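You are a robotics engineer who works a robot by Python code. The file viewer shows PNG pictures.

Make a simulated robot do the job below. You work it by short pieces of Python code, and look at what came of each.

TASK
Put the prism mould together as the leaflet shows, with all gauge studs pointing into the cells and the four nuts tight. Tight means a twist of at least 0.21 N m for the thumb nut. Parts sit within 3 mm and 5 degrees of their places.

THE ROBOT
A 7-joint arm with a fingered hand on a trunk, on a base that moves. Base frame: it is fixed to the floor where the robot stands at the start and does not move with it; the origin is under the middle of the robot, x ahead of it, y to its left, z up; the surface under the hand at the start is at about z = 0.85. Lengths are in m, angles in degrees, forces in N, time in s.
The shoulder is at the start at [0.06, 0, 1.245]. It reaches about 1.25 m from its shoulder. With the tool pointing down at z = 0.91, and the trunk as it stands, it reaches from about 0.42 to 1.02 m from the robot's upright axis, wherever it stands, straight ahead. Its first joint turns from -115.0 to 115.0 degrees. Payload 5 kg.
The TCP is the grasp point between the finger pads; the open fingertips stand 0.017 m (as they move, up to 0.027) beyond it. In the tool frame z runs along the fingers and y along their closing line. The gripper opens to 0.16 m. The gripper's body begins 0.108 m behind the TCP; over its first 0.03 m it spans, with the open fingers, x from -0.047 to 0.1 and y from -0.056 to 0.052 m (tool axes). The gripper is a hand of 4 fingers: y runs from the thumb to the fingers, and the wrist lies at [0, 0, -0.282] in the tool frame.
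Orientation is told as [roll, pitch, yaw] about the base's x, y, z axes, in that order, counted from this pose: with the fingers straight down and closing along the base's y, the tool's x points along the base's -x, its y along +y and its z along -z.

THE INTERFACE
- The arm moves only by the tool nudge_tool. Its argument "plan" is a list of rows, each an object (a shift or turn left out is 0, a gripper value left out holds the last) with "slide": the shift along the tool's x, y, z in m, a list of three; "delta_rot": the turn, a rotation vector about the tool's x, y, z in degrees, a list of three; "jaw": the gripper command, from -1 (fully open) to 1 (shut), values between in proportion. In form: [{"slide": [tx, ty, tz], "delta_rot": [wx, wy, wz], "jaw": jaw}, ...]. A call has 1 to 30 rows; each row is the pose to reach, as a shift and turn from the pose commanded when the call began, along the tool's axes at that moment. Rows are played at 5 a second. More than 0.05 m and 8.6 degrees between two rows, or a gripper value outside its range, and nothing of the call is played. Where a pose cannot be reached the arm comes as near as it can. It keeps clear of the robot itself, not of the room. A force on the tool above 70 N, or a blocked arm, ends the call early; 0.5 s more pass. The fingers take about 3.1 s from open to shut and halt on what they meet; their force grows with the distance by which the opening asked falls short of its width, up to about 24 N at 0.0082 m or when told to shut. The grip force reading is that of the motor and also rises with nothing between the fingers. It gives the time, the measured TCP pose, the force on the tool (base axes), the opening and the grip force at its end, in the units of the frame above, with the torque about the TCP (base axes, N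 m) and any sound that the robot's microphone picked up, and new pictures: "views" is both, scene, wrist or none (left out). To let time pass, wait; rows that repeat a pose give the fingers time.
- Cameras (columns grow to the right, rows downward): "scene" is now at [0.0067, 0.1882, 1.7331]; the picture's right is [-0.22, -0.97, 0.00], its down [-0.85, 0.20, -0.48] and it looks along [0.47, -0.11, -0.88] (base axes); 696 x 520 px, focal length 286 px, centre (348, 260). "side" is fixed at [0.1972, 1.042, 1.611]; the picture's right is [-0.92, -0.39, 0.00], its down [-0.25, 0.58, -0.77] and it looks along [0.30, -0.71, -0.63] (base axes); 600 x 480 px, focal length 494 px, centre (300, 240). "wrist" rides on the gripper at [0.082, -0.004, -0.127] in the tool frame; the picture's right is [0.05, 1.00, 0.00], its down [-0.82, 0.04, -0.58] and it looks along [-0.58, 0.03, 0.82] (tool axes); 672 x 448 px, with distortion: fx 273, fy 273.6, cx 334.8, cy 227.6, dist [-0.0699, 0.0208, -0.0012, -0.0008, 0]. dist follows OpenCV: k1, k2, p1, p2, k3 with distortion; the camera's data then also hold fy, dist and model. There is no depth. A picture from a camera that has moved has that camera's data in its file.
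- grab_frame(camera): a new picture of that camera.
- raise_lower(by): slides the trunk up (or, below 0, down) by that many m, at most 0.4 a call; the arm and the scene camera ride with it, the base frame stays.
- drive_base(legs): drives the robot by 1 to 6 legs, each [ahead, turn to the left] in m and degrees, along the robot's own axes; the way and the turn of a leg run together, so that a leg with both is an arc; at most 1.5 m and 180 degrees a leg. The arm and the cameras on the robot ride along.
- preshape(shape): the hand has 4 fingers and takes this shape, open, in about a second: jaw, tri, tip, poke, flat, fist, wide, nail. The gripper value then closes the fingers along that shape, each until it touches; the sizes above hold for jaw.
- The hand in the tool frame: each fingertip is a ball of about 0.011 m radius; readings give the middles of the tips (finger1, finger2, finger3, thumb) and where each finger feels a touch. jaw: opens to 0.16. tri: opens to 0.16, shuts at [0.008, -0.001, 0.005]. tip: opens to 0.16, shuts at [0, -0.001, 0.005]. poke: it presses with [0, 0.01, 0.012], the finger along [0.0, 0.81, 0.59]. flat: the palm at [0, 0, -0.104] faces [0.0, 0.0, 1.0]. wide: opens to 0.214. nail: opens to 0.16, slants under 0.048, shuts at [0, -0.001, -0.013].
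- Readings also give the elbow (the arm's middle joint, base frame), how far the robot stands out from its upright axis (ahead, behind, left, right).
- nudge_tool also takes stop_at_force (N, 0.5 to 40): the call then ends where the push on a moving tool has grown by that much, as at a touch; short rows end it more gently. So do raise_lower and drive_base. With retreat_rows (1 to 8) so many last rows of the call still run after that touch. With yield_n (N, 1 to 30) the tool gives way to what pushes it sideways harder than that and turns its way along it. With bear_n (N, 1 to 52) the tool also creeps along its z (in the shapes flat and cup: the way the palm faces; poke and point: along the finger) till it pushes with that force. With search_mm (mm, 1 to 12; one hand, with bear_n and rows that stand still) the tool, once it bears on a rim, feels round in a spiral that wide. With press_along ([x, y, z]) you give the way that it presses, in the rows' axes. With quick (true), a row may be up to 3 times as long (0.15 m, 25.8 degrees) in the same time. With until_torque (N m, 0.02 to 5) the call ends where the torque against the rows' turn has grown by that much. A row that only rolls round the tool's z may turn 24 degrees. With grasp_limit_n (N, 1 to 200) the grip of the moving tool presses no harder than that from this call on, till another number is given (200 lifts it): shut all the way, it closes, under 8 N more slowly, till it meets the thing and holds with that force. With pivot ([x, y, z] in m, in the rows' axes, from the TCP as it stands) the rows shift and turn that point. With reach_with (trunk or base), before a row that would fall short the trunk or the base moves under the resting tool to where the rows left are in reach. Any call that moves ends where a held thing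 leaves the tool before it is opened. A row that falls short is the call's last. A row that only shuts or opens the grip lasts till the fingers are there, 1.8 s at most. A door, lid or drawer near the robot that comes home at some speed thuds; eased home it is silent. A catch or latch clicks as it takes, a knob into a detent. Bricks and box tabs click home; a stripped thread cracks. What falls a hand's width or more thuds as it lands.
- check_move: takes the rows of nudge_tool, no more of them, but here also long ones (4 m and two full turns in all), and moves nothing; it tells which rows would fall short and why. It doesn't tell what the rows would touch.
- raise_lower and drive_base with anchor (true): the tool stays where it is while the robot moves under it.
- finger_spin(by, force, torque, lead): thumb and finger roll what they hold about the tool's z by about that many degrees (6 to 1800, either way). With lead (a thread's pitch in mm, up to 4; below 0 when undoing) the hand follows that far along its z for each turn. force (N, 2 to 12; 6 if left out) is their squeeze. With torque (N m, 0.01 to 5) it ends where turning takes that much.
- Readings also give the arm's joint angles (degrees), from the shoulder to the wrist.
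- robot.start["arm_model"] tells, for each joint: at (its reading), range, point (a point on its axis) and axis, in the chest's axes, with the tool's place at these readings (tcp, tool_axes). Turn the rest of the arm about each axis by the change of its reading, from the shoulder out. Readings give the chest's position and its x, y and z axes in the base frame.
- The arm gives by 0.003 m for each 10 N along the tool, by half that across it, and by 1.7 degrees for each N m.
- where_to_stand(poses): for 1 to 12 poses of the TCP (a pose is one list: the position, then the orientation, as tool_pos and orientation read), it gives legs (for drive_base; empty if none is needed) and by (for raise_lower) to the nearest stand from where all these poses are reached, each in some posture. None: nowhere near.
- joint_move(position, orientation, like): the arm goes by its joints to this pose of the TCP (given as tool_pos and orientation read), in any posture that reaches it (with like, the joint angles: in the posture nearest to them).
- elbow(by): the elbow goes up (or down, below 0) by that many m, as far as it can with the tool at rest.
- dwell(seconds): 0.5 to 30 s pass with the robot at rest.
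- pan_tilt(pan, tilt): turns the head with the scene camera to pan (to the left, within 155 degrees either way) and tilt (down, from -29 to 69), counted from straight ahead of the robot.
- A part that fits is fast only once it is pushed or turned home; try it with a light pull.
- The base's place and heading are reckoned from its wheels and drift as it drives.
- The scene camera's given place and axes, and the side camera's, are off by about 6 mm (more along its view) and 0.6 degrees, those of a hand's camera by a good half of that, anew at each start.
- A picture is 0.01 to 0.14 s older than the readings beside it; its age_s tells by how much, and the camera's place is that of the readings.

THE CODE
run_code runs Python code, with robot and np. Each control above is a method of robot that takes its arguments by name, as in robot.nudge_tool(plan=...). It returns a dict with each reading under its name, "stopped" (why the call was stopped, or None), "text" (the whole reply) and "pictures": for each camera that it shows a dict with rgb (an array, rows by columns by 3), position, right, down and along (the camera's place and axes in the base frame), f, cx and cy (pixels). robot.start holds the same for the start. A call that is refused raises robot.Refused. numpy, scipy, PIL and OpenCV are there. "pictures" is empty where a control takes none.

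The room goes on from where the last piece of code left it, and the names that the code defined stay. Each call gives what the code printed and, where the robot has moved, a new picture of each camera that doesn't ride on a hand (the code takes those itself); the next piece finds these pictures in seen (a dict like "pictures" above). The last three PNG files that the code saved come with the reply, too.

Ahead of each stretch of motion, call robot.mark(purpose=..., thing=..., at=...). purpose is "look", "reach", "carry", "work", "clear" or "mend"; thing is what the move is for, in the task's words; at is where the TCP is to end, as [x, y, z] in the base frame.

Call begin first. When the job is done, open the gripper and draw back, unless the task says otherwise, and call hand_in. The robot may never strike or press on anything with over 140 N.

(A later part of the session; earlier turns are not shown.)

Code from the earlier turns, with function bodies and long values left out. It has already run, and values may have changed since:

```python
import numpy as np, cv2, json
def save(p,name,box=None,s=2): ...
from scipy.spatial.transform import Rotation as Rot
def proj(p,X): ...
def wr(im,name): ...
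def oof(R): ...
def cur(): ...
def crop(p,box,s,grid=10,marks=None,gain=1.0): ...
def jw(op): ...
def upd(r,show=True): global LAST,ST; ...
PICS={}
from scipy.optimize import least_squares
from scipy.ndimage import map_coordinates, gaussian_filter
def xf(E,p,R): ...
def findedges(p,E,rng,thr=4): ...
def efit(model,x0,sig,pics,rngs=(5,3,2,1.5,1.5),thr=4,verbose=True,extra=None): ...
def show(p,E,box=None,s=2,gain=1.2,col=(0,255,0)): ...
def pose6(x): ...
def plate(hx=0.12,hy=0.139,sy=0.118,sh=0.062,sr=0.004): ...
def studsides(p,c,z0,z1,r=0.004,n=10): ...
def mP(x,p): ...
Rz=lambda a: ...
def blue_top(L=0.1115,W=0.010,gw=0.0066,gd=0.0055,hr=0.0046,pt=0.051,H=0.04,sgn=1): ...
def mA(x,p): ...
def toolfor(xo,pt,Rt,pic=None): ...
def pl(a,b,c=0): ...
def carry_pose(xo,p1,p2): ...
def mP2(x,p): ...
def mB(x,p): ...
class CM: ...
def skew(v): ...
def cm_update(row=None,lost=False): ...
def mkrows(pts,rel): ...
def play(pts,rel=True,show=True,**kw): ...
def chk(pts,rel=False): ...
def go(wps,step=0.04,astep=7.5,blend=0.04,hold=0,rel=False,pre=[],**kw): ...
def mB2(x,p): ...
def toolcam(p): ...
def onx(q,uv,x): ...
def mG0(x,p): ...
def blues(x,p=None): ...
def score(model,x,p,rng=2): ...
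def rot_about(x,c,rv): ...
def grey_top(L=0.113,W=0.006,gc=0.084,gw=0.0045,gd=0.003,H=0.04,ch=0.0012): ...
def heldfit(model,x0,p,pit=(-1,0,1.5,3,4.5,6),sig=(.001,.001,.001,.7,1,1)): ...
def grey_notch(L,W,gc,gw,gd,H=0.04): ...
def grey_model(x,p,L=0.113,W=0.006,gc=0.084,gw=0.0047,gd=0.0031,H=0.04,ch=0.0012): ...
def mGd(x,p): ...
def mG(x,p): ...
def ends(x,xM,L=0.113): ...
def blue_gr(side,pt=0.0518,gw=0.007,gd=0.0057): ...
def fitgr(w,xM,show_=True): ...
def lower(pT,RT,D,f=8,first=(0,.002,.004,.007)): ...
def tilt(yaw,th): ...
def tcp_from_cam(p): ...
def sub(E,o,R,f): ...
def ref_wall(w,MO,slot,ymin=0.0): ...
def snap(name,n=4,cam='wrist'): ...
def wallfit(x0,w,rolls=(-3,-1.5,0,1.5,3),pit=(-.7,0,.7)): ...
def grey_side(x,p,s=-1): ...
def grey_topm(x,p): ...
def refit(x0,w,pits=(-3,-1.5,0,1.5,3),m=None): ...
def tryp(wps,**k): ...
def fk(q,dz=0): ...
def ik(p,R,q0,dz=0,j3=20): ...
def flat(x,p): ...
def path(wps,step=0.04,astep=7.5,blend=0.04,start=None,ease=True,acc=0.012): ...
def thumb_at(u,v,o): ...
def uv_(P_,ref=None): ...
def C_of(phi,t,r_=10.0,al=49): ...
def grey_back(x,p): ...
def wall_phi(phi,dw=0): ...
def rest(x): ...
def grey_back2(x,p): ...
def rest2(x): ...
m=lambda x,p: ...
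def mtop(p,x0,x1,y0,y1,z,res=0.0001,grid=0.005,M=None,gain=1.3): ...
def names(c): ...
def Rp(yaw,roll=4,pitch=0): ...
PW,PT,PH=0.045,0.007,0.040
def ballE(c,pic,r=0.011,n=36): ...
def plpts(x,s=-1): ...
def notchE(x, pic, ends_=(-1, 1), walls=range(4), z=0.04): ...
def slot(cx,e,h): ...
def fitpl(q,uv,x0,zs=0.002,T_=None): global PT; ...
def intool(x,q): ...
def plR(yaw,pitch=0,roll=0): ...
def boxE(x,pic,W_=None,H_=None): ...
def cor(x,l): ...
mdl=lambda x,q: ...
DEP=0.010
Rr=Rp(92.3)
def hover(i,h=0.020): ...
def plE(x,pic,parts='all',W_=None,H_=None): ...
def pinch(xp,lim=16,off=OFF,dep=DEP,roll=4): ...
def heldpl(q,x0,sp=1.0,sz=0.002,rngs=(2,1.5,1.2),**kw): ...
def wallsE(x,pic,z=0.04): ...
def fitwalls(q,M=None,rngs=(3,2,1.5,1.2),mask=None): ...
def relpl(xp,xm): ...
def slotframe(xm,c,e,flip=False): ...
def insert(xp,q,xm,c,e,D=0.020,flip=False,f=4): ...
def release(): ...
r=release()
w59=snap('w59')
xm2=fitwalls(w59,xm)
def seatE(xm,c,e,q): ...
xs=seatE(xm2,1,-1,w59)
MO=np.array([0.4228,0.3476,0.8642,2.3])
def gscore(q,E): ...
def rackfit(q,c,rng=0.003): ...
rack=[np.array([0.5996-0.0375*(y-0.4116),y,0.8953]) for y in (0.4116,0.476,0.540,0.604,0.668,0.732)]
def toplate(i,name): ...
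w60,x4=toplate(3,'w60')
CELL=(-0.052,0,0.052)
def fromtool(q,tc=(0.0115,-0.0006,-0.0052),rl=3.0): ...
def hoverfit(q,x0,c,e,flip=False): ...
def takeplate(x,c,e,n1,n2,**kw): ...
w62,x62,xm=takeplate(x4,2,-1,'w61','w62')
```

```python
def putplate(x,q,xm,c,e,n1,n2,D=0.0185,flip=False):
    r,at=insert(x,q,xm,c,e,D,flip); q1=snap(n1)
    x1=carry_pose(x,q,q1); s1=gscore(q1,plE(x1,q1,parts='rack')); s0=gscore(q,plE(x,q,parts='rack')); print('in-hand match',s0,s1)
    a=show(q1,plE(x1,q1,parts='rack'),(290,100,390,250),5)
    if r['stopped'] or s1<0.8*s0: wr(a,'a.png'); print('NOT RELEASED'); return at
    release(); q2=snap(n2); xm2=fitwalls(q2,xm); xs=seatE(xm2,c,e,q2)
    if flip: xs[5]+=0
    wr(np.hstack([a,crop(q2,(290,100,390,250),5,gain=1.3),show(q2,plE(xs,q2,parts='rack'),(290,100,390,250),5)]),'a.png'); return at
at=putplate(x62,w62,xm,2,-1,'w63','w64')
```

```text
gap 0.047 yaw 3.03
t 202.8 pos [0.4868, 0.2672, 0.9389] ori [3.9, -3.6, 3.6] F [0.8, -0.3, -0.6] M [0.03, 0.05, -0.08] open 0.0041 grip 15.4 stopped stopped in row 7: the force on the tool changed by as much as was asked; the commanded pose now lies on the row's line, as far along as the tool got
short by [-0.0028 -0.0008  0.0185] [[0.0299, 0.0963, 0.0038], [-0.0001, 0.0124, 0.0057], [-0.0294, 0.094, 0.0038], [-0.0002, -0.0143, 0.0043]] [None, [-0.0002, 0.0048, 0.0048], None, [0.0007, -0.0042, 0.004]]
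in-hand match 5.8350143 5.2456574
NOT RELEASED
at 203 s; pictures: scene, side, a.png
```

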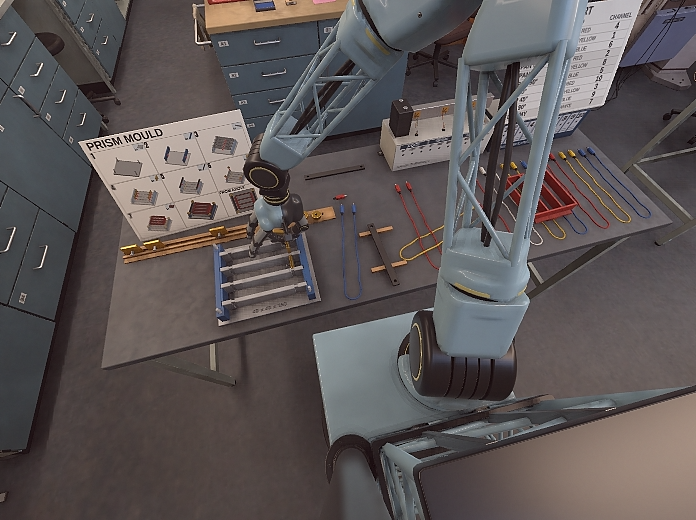

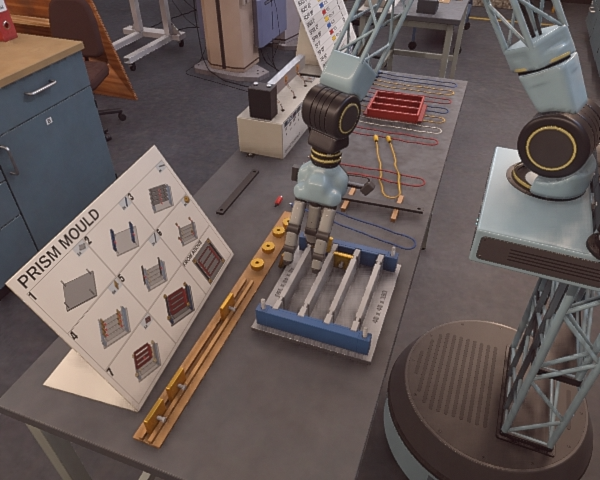

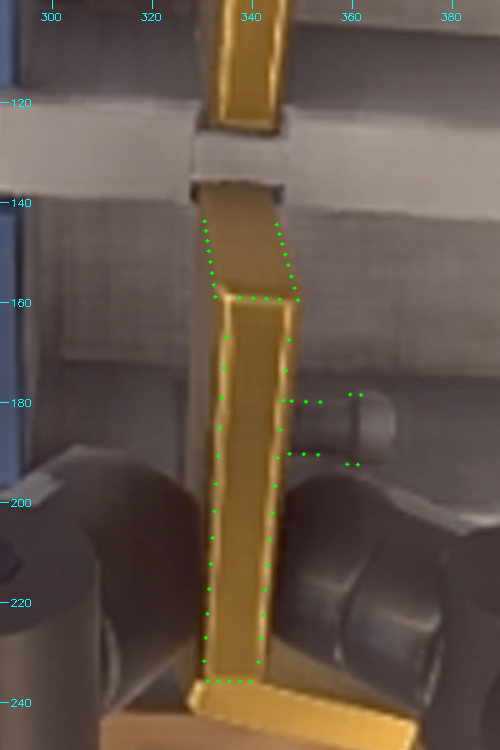

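```python
w63=PICS['w63']
xm3=fitwalls(w63,xm,rngs=(3,2,1.5,1.2))
x63=heldpl(w63,carry_pose(x62,w62,w63),sz=0.0004,sp=1.0,rngs=(1.5,1.2),parts='rack'); intool(x63,w63); relpl(x63,xm3)
E=np.vstack([wallsE(xm3,w63),plE(x63,w63)])
wr(np.hstack([crop(w63,(305,105,375,255),8,grid=10,gain=1.3),show(w63,E,(305,105,375,255),8)]),'a.png')
wr(mtop(w63,0.01,0.11,-0.12,-0.0,0.04,res=0.00012,M=xm3),'b.png')
wr(mtop(w59,-0.04,0.11,-0.12,-0.0,0.04,res=0.00012,M=xm2),'c.png')
```

```text
fit [ 0.4232  0.348   0.8643  2.2664  0.0406 -0.0096  0.0003  0.0003 -0.0006  0.0001  0.0001  0.0004 -0.0006  0.0001] 
 sd [0.0002 0.0003 0.0002 0.0307 0.08   0.0923 0.0004 0.0002 0.0002 0.0003 0.0004 0.0003 0.0003 0.0004] n 163 med 0.38 inl 0.69
fit [ 0.4782  0.2663  0.902   0.6056 -4.4219  2.6447] 
 sd [0.0003 0.0003 0.0004 0.4743 0.387  0.3038] n 57 med 0.25 inl 0.75
top centre in tool [ 0.0126 -0.0001 -0.006 ] axes [[-1.0, -0.015, -0.019], [-0.016, 0.998, 0.059], [0.018, 0.059, -0.998]]
bottom corners in mould [[29.3, -84.0, 36.0], [74.1, -83.7, 39.5]] rot [ 0.6 -4.4  0.4]
at 203 s; pictures: a.png, b.png, c.png
```

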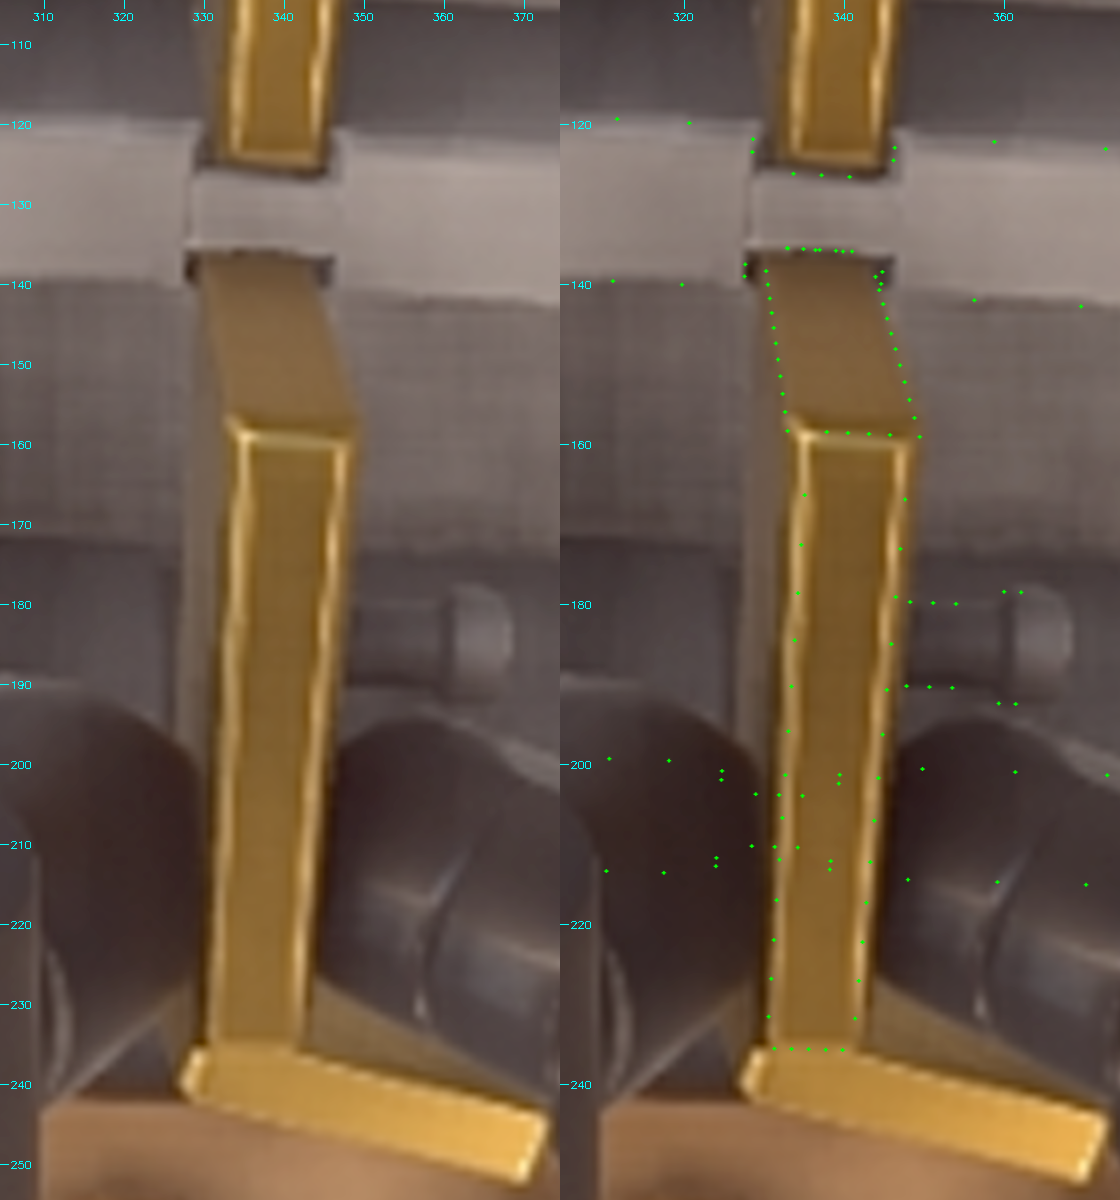

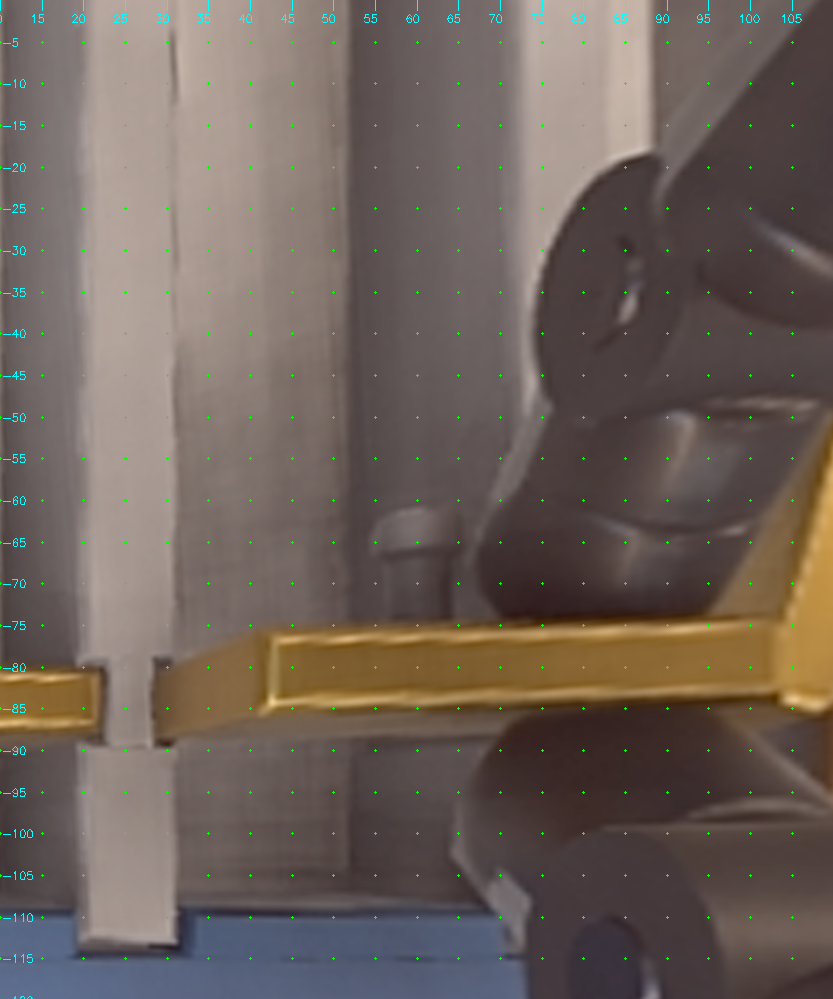

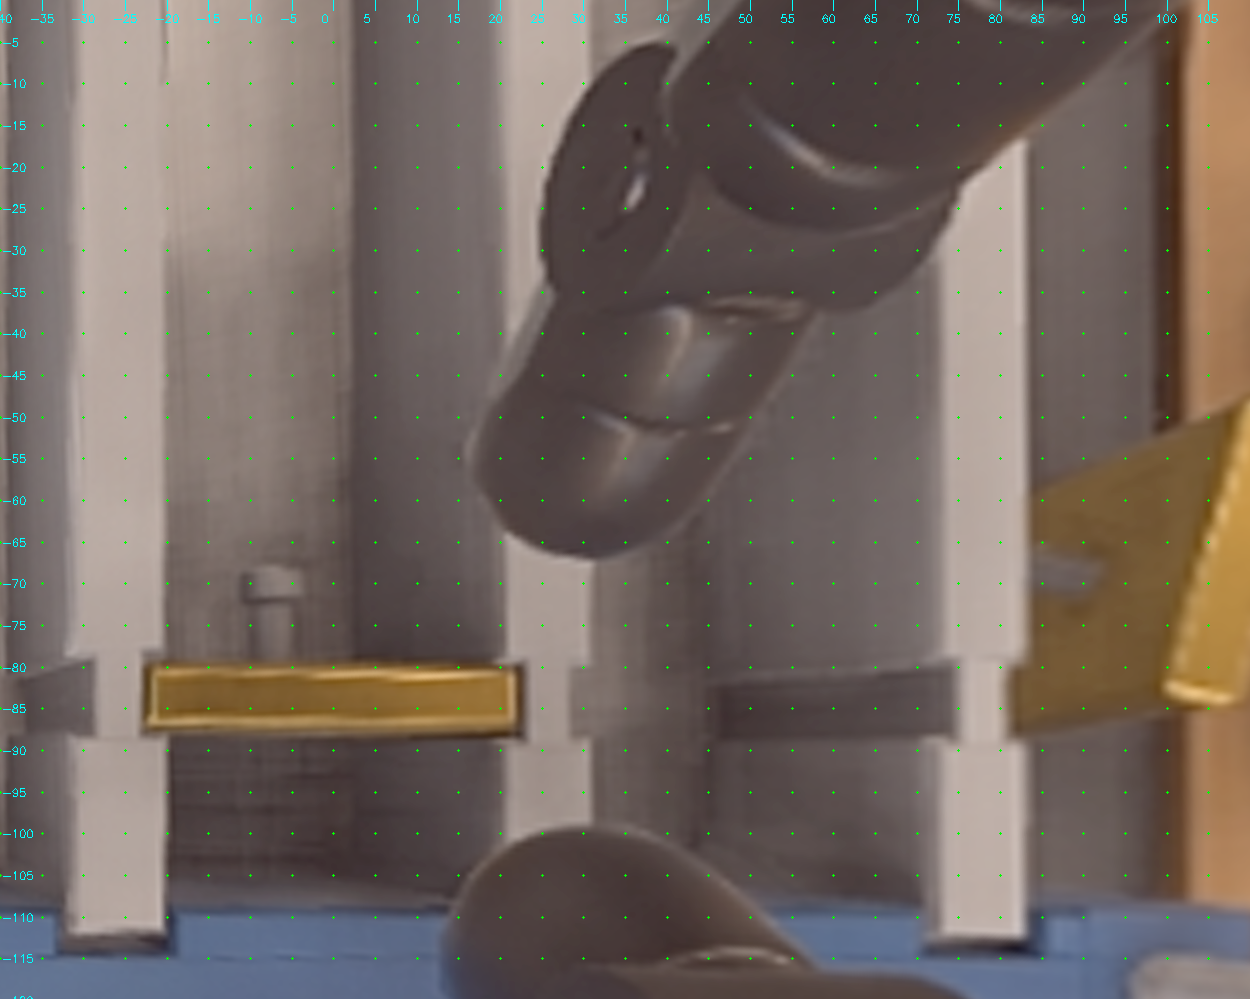

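```python
xm3[10:]=[0.0001,0.0003,-0.0002,-0.0002]
o,yaw,gap=slotframe(xm3,2,-1); print(o,yaw,gap)
def at2(u,h,tl,xp=x63,q=w63):
    Rw=plR(yaw,-tl); return toolfor(xp,o+Rz(yaw)@[u,0,h]+Rw@[PW/2,0,0],Rw,q)
seq=[(.0005,-.0036,4.4),(.0005,-.0045,4.2),(.0005,-.006,4),(.0005,-.0075,3),(.0006,-.009,1.5),(.0006,-.012,0.3),(.0007,-.0155,0),(.0007,-.0185,0)]
r=play([at2(*s) for s in seq],stop_at_force=4)
print('short by',(cur()[0]-at2(*seq[-1])[0]).round(4))
w64=snap('w64'); x64=heldpl(w64,carry_pose(x63,w63,w64),sz=0.0004,sp=1.0,rngs=(1.5,1.2),parts='rack'); intool(x64,w64)
wr(np.hstack([crop(w63,(290,100,390,250),6,gain=1.3),crop(w64,(290,100,390,250),6,gain=1.3)]),'a.png')
```

```text
[0.455  0.265  0.9043] 2.2663694870363336 0.046647269198040624
t 204.8 pos [0.4896, 0.2678, 0.9212] ori [3.5, 0.9, 3.1] F [1.7, -0.6, 0.3] M [0.0, 0.0, -0.02] open 0.0041 grip 15.7 stopped None
short by [-0.001   0.0007  0.0016]
fit [ 0.4767  0.2672  0.887   0.8962 -1.1635  2.343 ] 
 sd [0.0003 0.0004 0.0003 0.5722 0.3461 0.3111] n 58 med 0.23 inl 0.79
top centre in tool [ 0.0127 -0.0001 -0.0064] axes [[-0.999, -0.011, -0.035], [-0.012, 0.999, 0.045], [0.035, 0.046, -0.998]]
at 205 s; pictures: scene, side, a.png
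```

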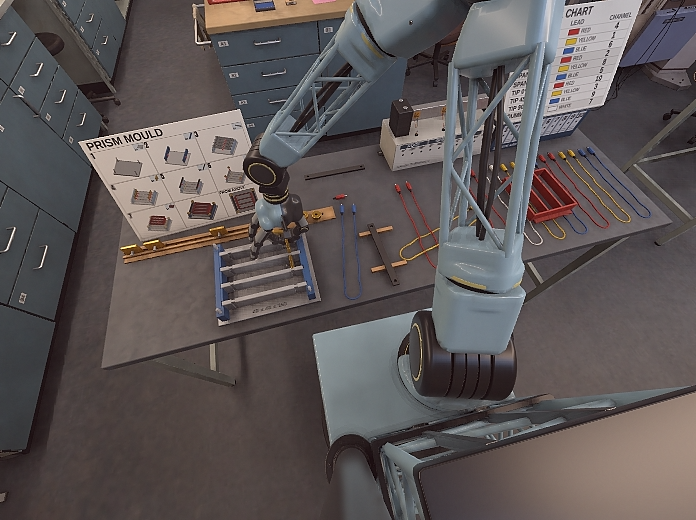

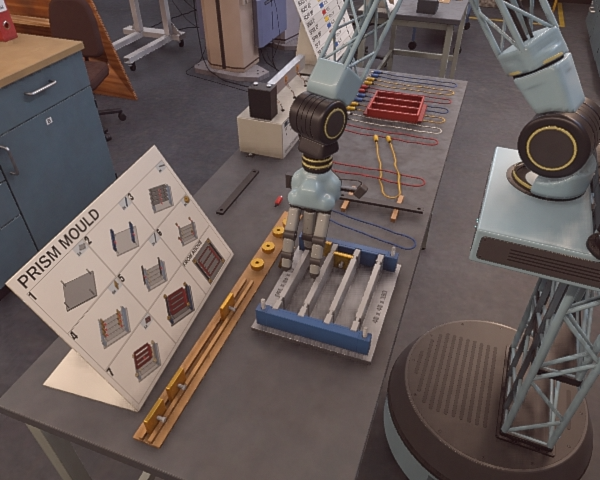

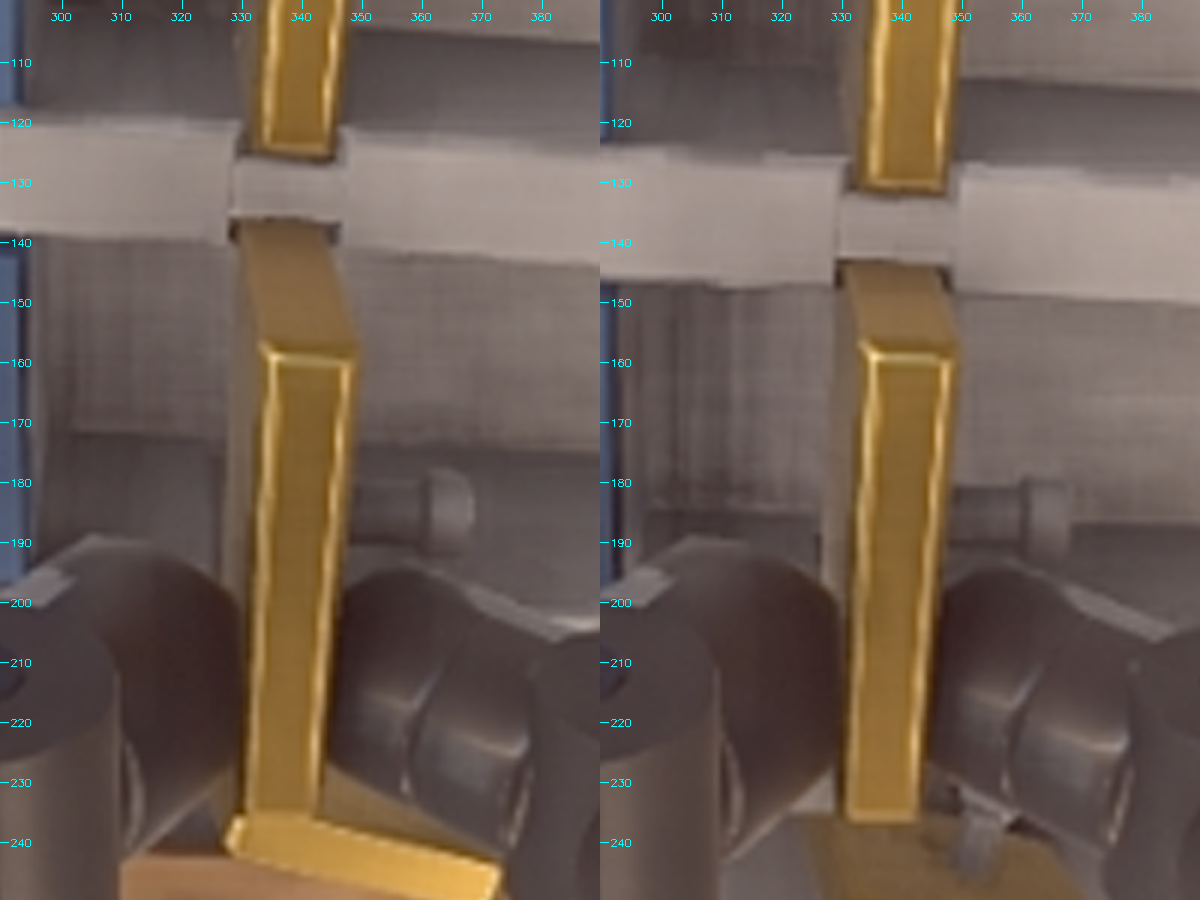

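```python
r=release()
w65=snap('w65'); xm2=fitwalls(w65,xm3); xs=seatE(xm2,2,-1,w65)
wr(np.hstack([crop(w65,(280,90,400,250),5.5,gain=1.3),show(w65,plE(xs,w65,parts='rack'),(280,90,400,250),5.5)]),'b.png')
xq=heldpl(w65,xs,sz=0.003,sp=1.0,parts='rack'); relpl(xq,xm2)
def insert(xp,q,xm,c,e,D=0.020,flip=False,f=5):
    xm=xm.copy(); xm[10:]*=0.6
    o,yaw,gap=slotframe(xm,c,e); print('gap',round(gap,4),'yaw',round(yaw,2)); Rs=Rz(yaw); mid=(gap-PW)/2
    def at(u,h,tl):
        Rw=plR(yaw,-tl); return toolfor(xp,o+Rs@[u,0,h]+Rw@[PW/2,0,0],Rw,q)
    seq=[(.0015,.003,3),(.0015,.0005,4.5),(.0014,-.002,4.5),(.0004,-.0026,4.5),(.0003,-.0045,4.2),(.0004,-.0068,3),(mid,-.009,1.4),(mid,-.012,0.3),(mid,-.0155,0),(mid,-D,0)]
    r=play([at(*s) for s in seq],stop_at_force=f)
    print('short by',(cur()[0]-at(*seq[-1])[0]).round(4),r['fingertips'],r.get('touch')); return r,at
if abs(xq[2]-xm2[2])<0.0025: w66,x5=toplate(4,'w66')
```

```text
t 206.9 pos [0.4902, 0.2677, 0.9396] ori [3.5, 0.8, 3.1] F [0.5, 1.1, 0.6] M [-0.01, 0.02, 0.02] open 0.026 grip 0.1 stopped None
fit [ 0.4233  0.3479  0.8649  2.2962  0.0075  0.0121  0.0003  0.0002 -0.0006  0.0002  0.0001  0.0002 -0.0003  0.0001] 
 sd [0.0002 0.0003 0.0002 0.029  0.0805 0.0929 0.0004 0.0002 0.0002 0.0003 0.0004 0.0003 0.0003 0.0004] n 176 med 0.35 inl 0.75
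fit [ 0.4783  0.2669  0.8673  2.6407 -1.4876  3.0881] 
 sd [0.0005 0.0004 0.0009 0.6529 0.5188 0.3453] n 51 med 0.13 inl 0.88
bottom corners in mould [[29.2, -83.5, 1.8], [74.2, -82.8, 3.0]] rot [ 2.6 -1.5  0.8]
t 210.7 pos [0.5877, 0.6803, 0.9206] ori [4.1, -0.1, 92.4] F [0.2, 1.3, -0.4] M [-0.03, -0.01, 0.01] open 0.0261 grip 0.1 stopped None
fit [ 0.5901  0.668   0.8552  0.6287  0.0352 92.7769] 
 sd [0.0004 0.0002 0.0004 0.5686 0.1809 0.2709] n 59 med 0.16 inl 0.85
[-26.0, 70.7, 62.6, 59.4, -54.8, 79.2, -105.8]
at 211 s; pictures: scene, side, b.png, a.png
```

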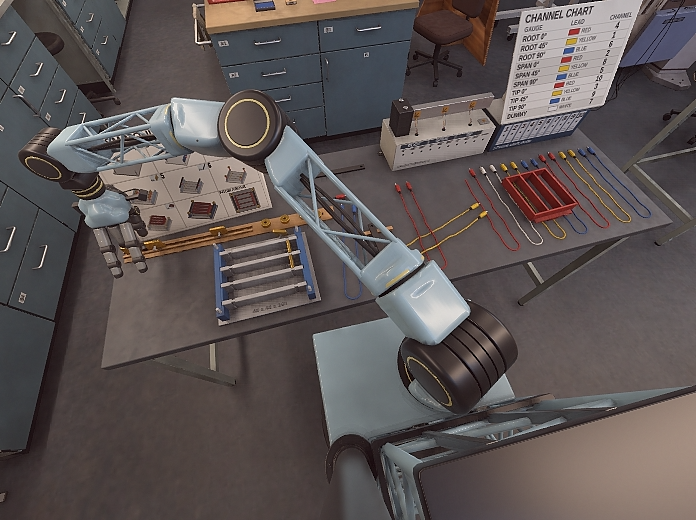

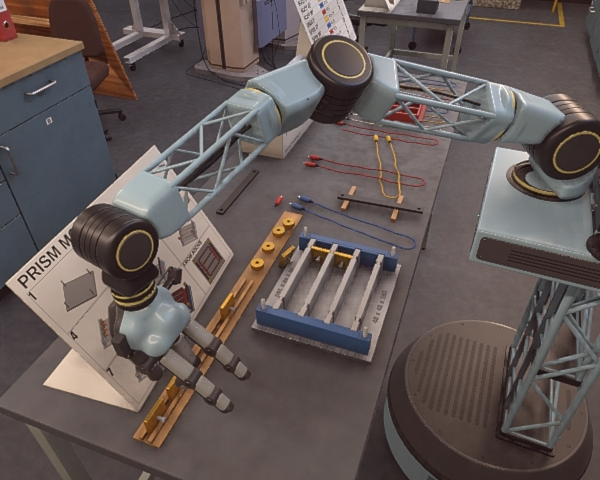

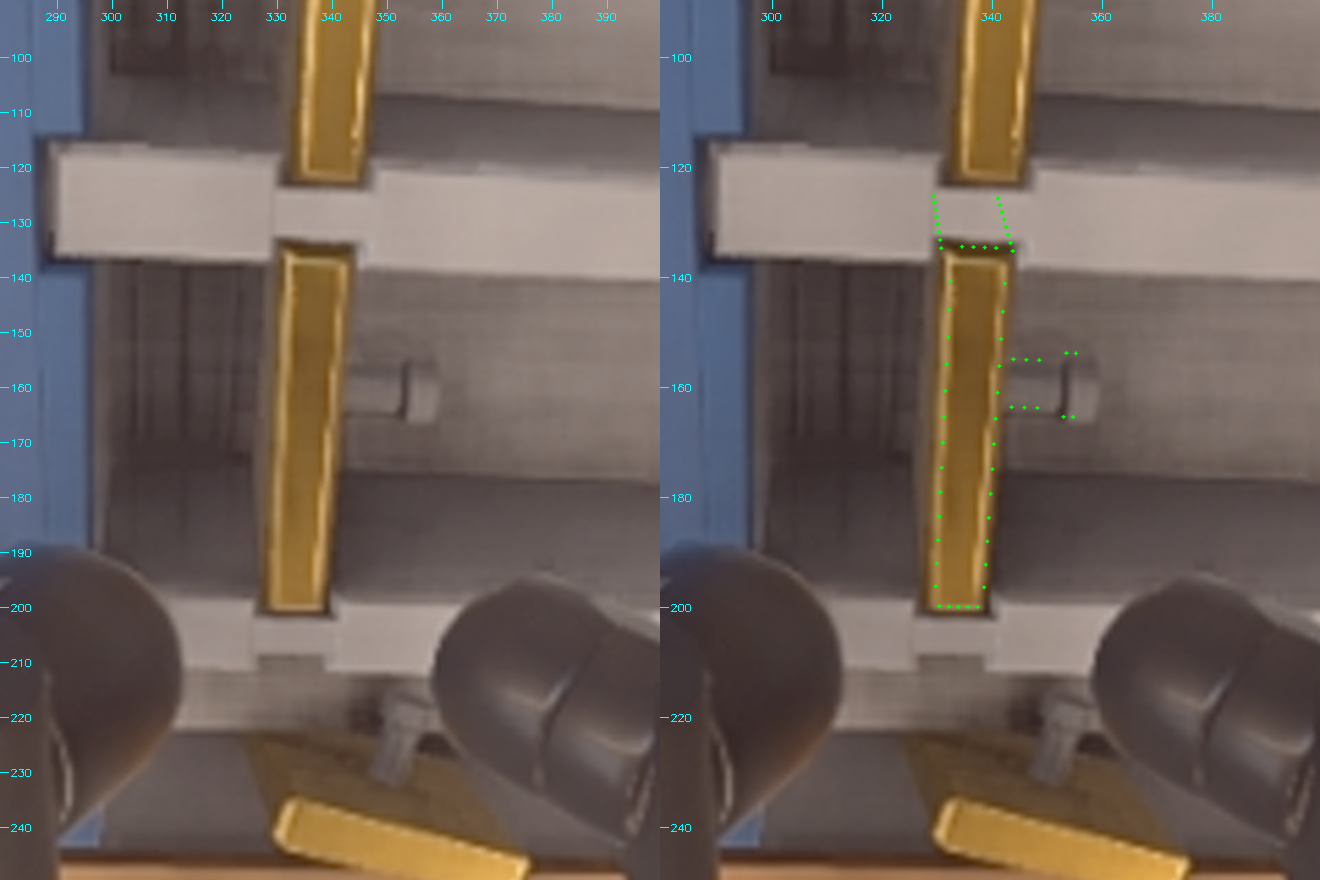

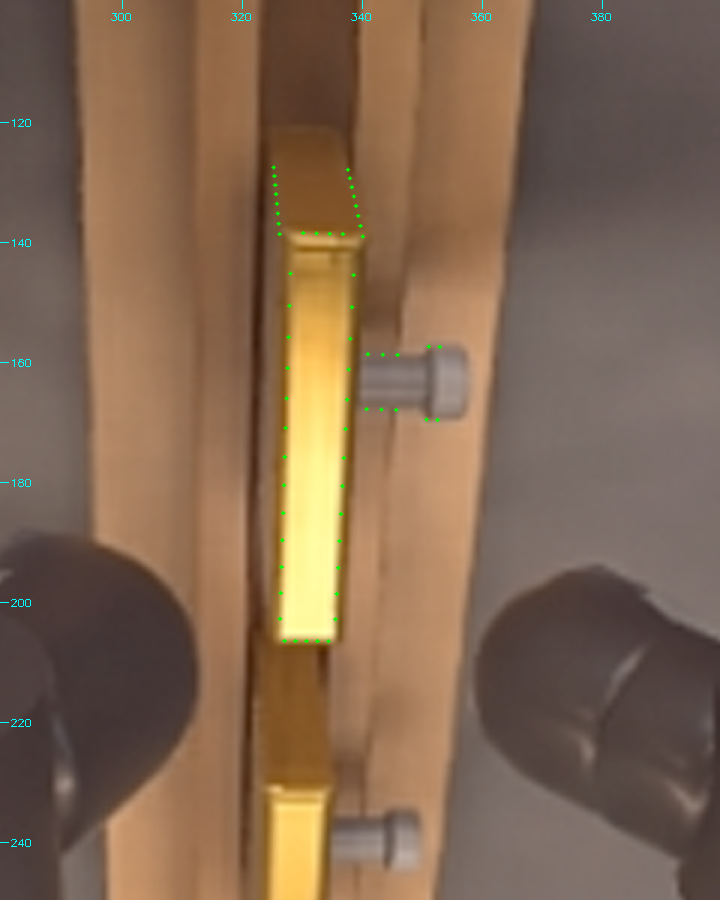

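```python
MO=np.array([0.4228,0.3480,0.8646,2.3]); RM=Rz(MO[3]); WD=np.r_[0.0003,0.0002,-0.0006,0.0002,0.0001,0.0002,-0.0004,0.0001]
w68,x68,xm=takeplate(x5,0,-1,'w67','w68')
```

```text
t 214.0 pos [0.5894, 0.6807, 0.89] ori [4.0, -0.1, 93.0] F [-1.1, -0.1, 0.3] M [-0.02, 0.0, 0.01] open 0.0039 grip 15.8 stopped None
[[0.0302, 0.1067, -0.0025], [-0.0006, 0.0115, 0.0054], [-0.0298, 0.1068, -0.0004], [-0.0003, -0.0149, 0.0026]] [None, [0.0, 0.002, 0.0062], None, [-0.0002, -0.0043, 0.0037]]
fit [ 0.5897  0.6684  0.8556  4.1486  0.1373 93.014 ] 
 sd [0.0003 0.0003 0.0004 0.4234 0.1848 0.2438] n 60 med 0.19 inl 0.92
top centre in tool [ 0.0121 -0.0016 -0.0058] axes [[-1.0, 0.003, 0.004], [0.003, 1.0, -0.002], [-0.004, -0.002, -1.0]]
t 218.5 pos [0.385, 0.2629, 0.945] ori [-0.1, -0.3, 2.3] F [-1.0, 0.4, -1.8] M [-0.03, -0.03, -0.02] open 0.0033 grip 16.1 stopped None
[[0.0301, 0.0947, 0.0037], [-0.0006, 0.0115, 0.0054], [-0.0294, 0.096, 0.0053], [0.0, -0.0151, 0.0045]] [None, [-0.0006, 0.0028, 0.006], None, [-0.0008, -0.005, 0.0042]] [14.7, 23.7, 61.1, 137.6, -37.1, 36.2, -16.7]
fit [ 0.423   0.3478  0.8659  2.2439 -0.0081  0.0022 -0.0001  0.0006 -0.0006  0.0002  0.0001  0.0002 -0.0004  0.0001] 
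 sd [0.0003 0.0004 0.0003 0.0476 0.0939 0.0991 0.0003 0.0003 0.0004 0.0004 0.0004 0.0004 0.0004 0.0004] n 97 med 0.22 inl 0.78
fit [ 0.3748  0.2594  0.9118 -3.117  -0.4912  1.3283] 
 sd [0.0002 0.0002 0.0003 0.3135 0.2521 0.2608] n 70 med 0.28 inl 0.84
top centre in tool [ 0.0118 -0.0011 -0.0058] axes [[-1.0, -0.016, -0.002], [-0.016, 0.998, 0.053], [0.001, 0.053, -0.999]]
bottom corners in mould [[-74.1, -86.0, 45.6], [-29.1, -86.7, 46.0]] rot [-3.1 -0.5 -0.9]
at 219 s; pictures: scene, side, c.png, a.png, b.png
```

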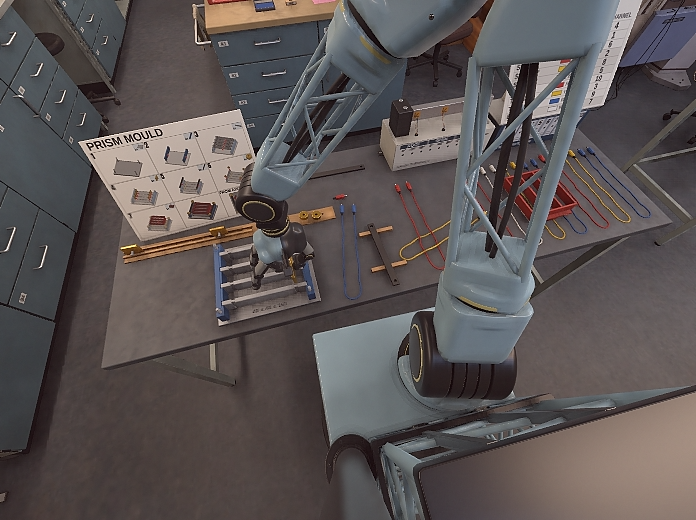

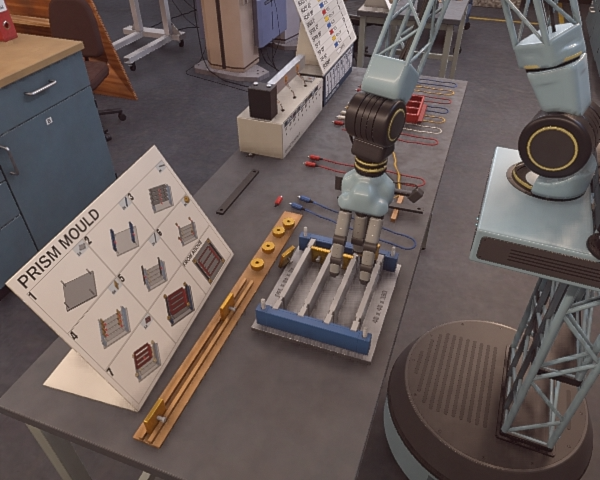

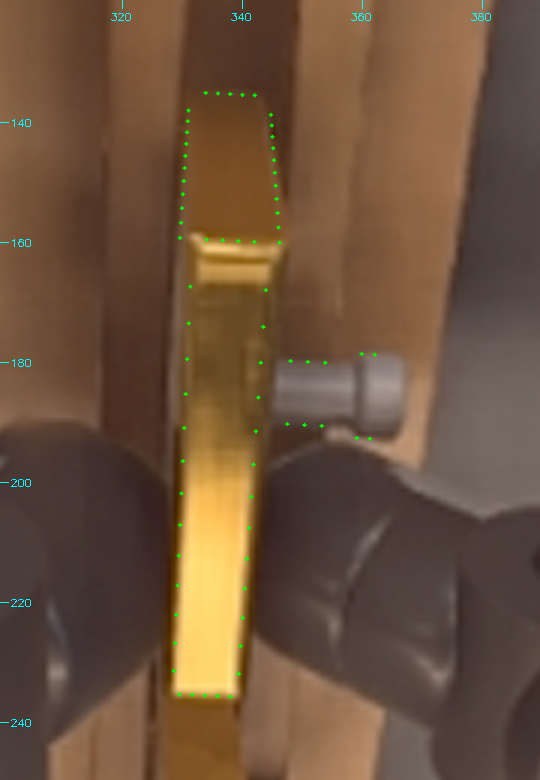

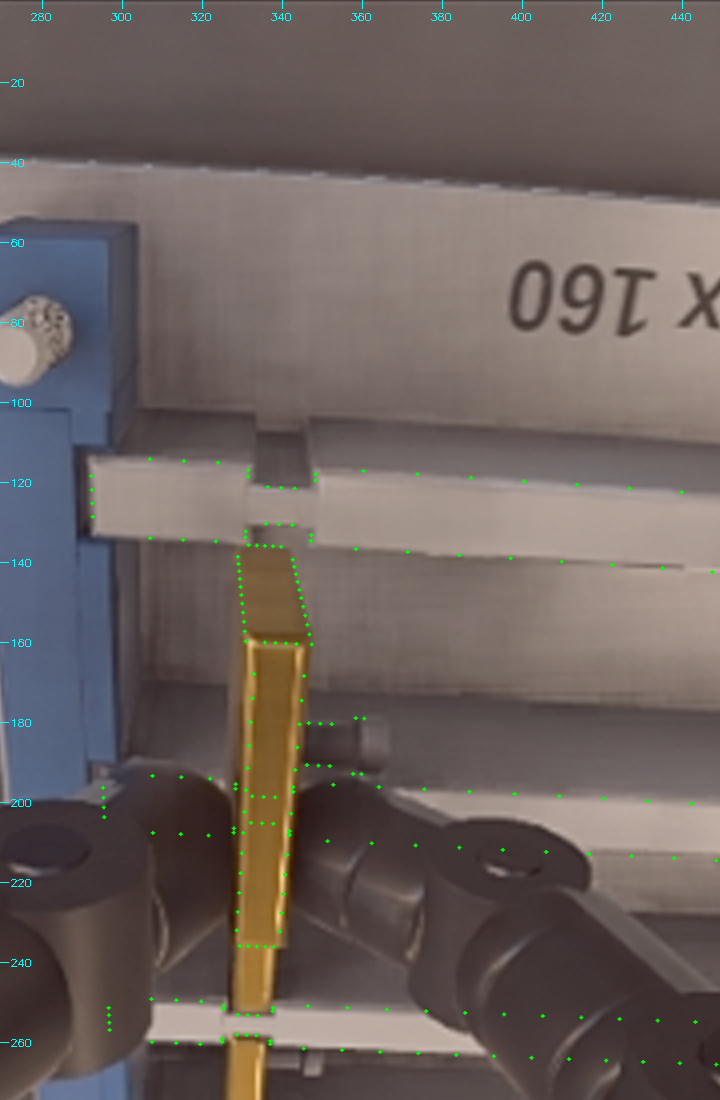

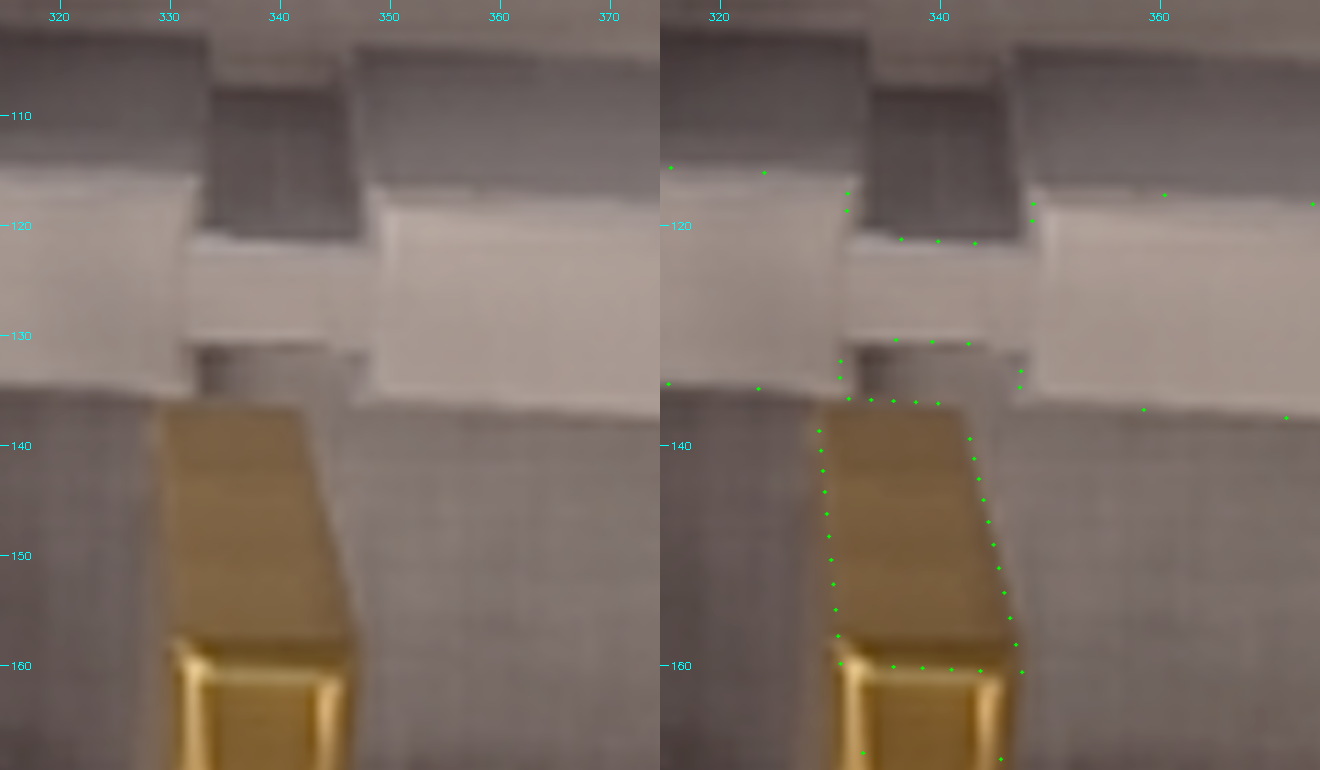

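```python
xm[10]+=0.0005
at=putplate(x68,w68,xm,0,-1,'w69','w70',D=0.019)
```

```text
gap 0.0468 yaw 1.96
t 220.8 pos [0.3859, 0.2647, 0.9203] ori [3.2, 0.1, 2.7] F [-2.1, 0.8, -1.0] M [0.02, -0.02, -0.04] open 0.0033 grip 15.9 stopped None
short by [-0.0003  0.0007 -0.0008] [[0.0301, 0.0947, 0.0037], [-0.0006, 0.0115, 0.0054], [-0.0294, 0.096, 0.0053], [-0.0004, -0.0136, 0.0035]] [None, [0.0, 0.0033, 0.0065], None, [-0.0012, -0.0055, 0.0056]]
in-hand match 6.1442404 5.967938
t 222.9 pos [0.3848, 0.2661, 0.9399] ori [2.9, 0.0, 2.8] F [0.1, 0.6, 0.1] M [-0.01, 0.0, 0.01] open 0.0277 grip 0.1 stopped None
fit [ 0.4219  0.3479  0.8643  2.2793 -0.0013 -0.014  -0.0001  0.0006 -0.0006  0.0002  0.0001  0.0002 -0.0004  0.0001] 
 sd [0.0003 0.0004 0.0003 0.0503 0.0933 0.0991 0.0003 0.0003 0.0004 0.0004 0.0004 0.0004 0.0004 0.0004] n 95 med 0.27 inl 0.79
at 223 s; pictures: scene, side, a.png
```

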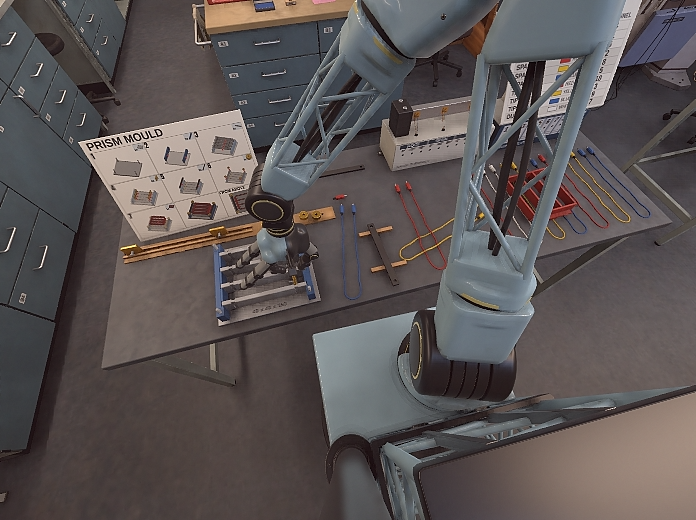

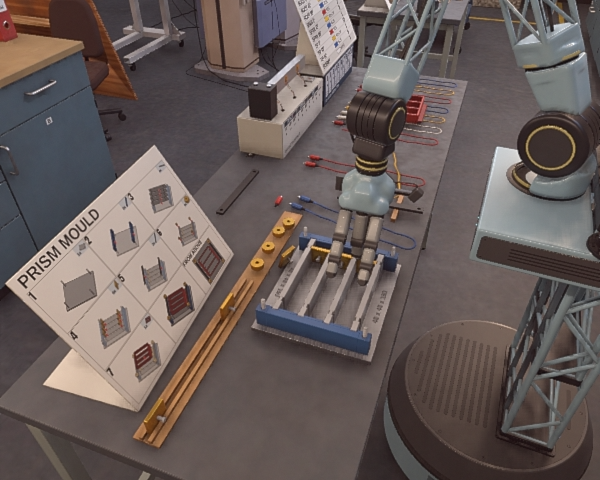

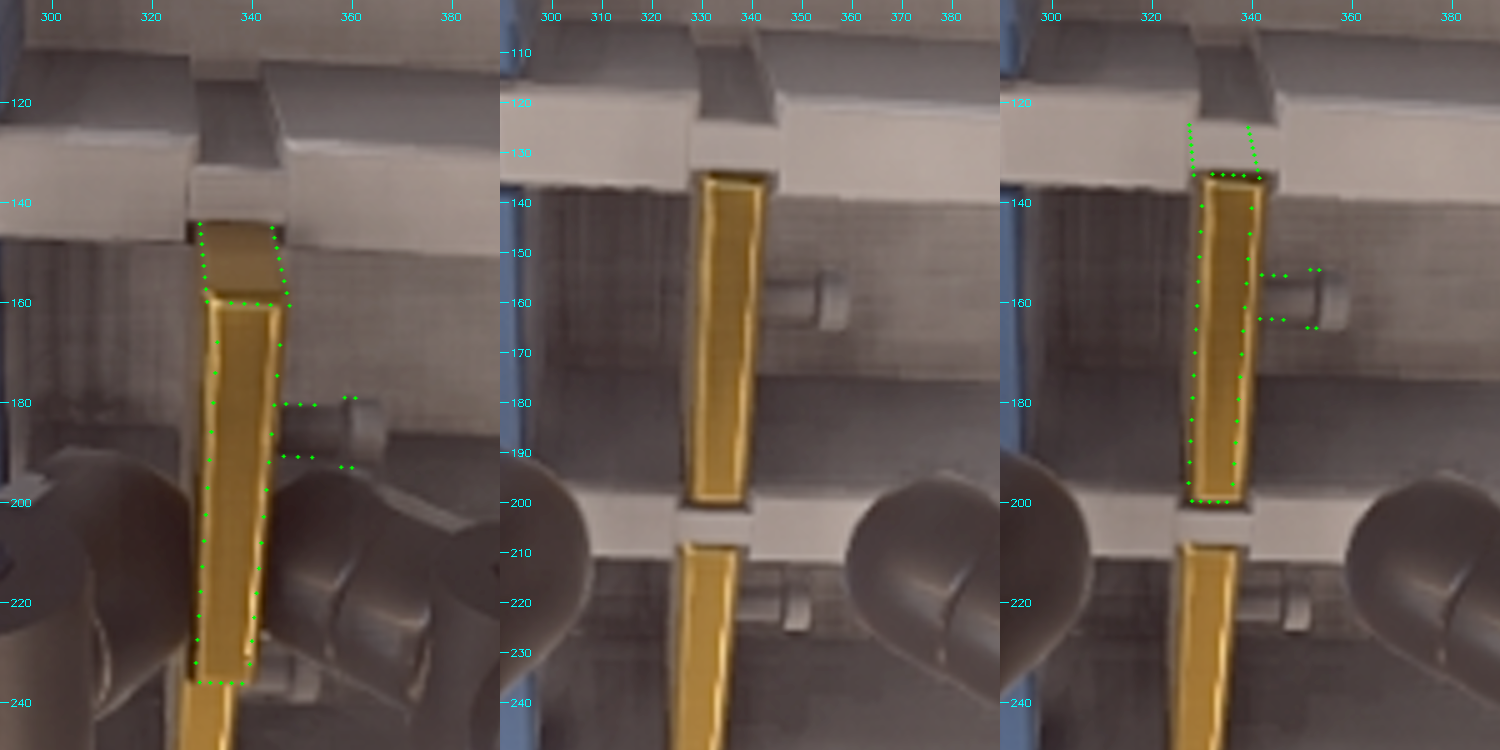

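```python
def ik7(p,R,q0,j7,dz=-0.115):
    f_=lambda q: np.r_[(fk(q,dz)[0]-p)*1000,Rot.from_matrix(fk(q,dz)[1]@R.T).as_rotvec(degrees=True)*5,(q[6]-j7)*0.5]
    s=least_squares(f_,q0); return s.x.round(0),round(s.cost,1)
for cx in CELL:
    tg=slot(cx-0.012,1,0.02)
    for j7 in (-170,-160): 
        q_,c_=ik7(tg,Rp(182.3,3),[5,60,70,100,-55,67,-160],j7); print(cx,q_,c_,np.round(fk(q_,-0.115)[2],2) if len(fk(q_,-0.115))>2 else '')
```

```text
-0.052 [  -7.   42.   63.  122.  -52.   52. -170.] 0.0 [[ 0.06 -0.    1.03]
 [ 0.06 -0.    1.13]
 [ 0.16  0.01  1.24]
 [ 0.4   0.08  1.49]
 [ 0.41  0.21  1.41]
 [ 0.36  0.45  1.21]
 [ 0.36  0.44  1.14]]
-0.052 [  -0.   56.   77.  122.  -64.   66. -160.] 0.0 [[ 0.06 -0.    1.03]
 [ 0.06 -0.    1.13]
 [ 0.18 -0.    1.21]
 [ 0.48  0.04  1.4 ]
 [ 0.46  0.19  1.35]
 [ 0.36  0.44  1.21]
 [ 0.36  0.44  1.14]]
0 [  -1.   51.   70.  118.  -59.   61. -170.] 0.0 [[ 0.06 -0.    1.03]
 [ 0.06 -0.    1.13]
 [ 0.18  0.    1.22]
 [ 0.46  0.05  1.43]
 [ 0.46  0.19  1.37]
 [ 0.4   0.45  1.21]
 [ 0.4   0.44  1.14]]
0 [   4.   74.   88.  118.  -76.   84. -160.] 0.0 [[ 0.06 -0.    1.03]
 [ 0.06 -0.    1.13]
 [ 0.2  -0.01  1.17]
 [ 0.54  0.01  1.27]
 [ 0.52  0.16  1.25]
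 [ 0.41  0.45  1.2 ]
 [ 0.41  0.44  1.13]]
0.052 [   4.   64.   79.  113.  -69.   74. -170.] 0.0 [[ 0.06 -0.    1.03]
 [ 0.06 -0.    1.13]
 [ 0.19 -0.01  1.2 ]
 [ 0.51  0.01  1.34]
 [ 0.52  0.16  1.31]
 [ 0.46  0.45  1.2 ]
 [ 0.46  0.44  1.13]]
0.052 [   3.   97.  104.  113.  -90.  109. -164.] 1.6 [[ 0.06 -0.    1.03]
 [ 0.06 -0.    1.13]
 [ 0.21 -0.01  1.11]
 [ 0.56  0.02  1.08]
 [ 0.55  0.16  1.12]
 [ 0.45  0.45  1.2 ]
 [ 0.45  0.45  1.13]]
at 223 s; pictures: none, as the robot has not moved
```

```python
w71,x6=toplate(5,'w71'); print(LAST['elbow'])
```

```text
t 226.9 pos [0.5867, 0.7436, 0.921] ori [4.2, -0.1, 92.4] F [0.9, -0.2, 1.1] M [0.07, 0.07, 0.03] open 0.0268 grip 0.0 stopped None
fit [ 0.5871  0.7324  0.8551  1.3125  0.0457 92.8138] 
 sd [0.0004 0.0002 0.0004 0.5565 0.1841 0.2924] n 56 med 0.19 inl 0.8
[-35.8, 75.2, 61.3, 42.6, -54.7, 84.2, -110.3]
[0.4338, 0.3178, 1.2345]
at 227 s; pictures: scene, side, a.png
```

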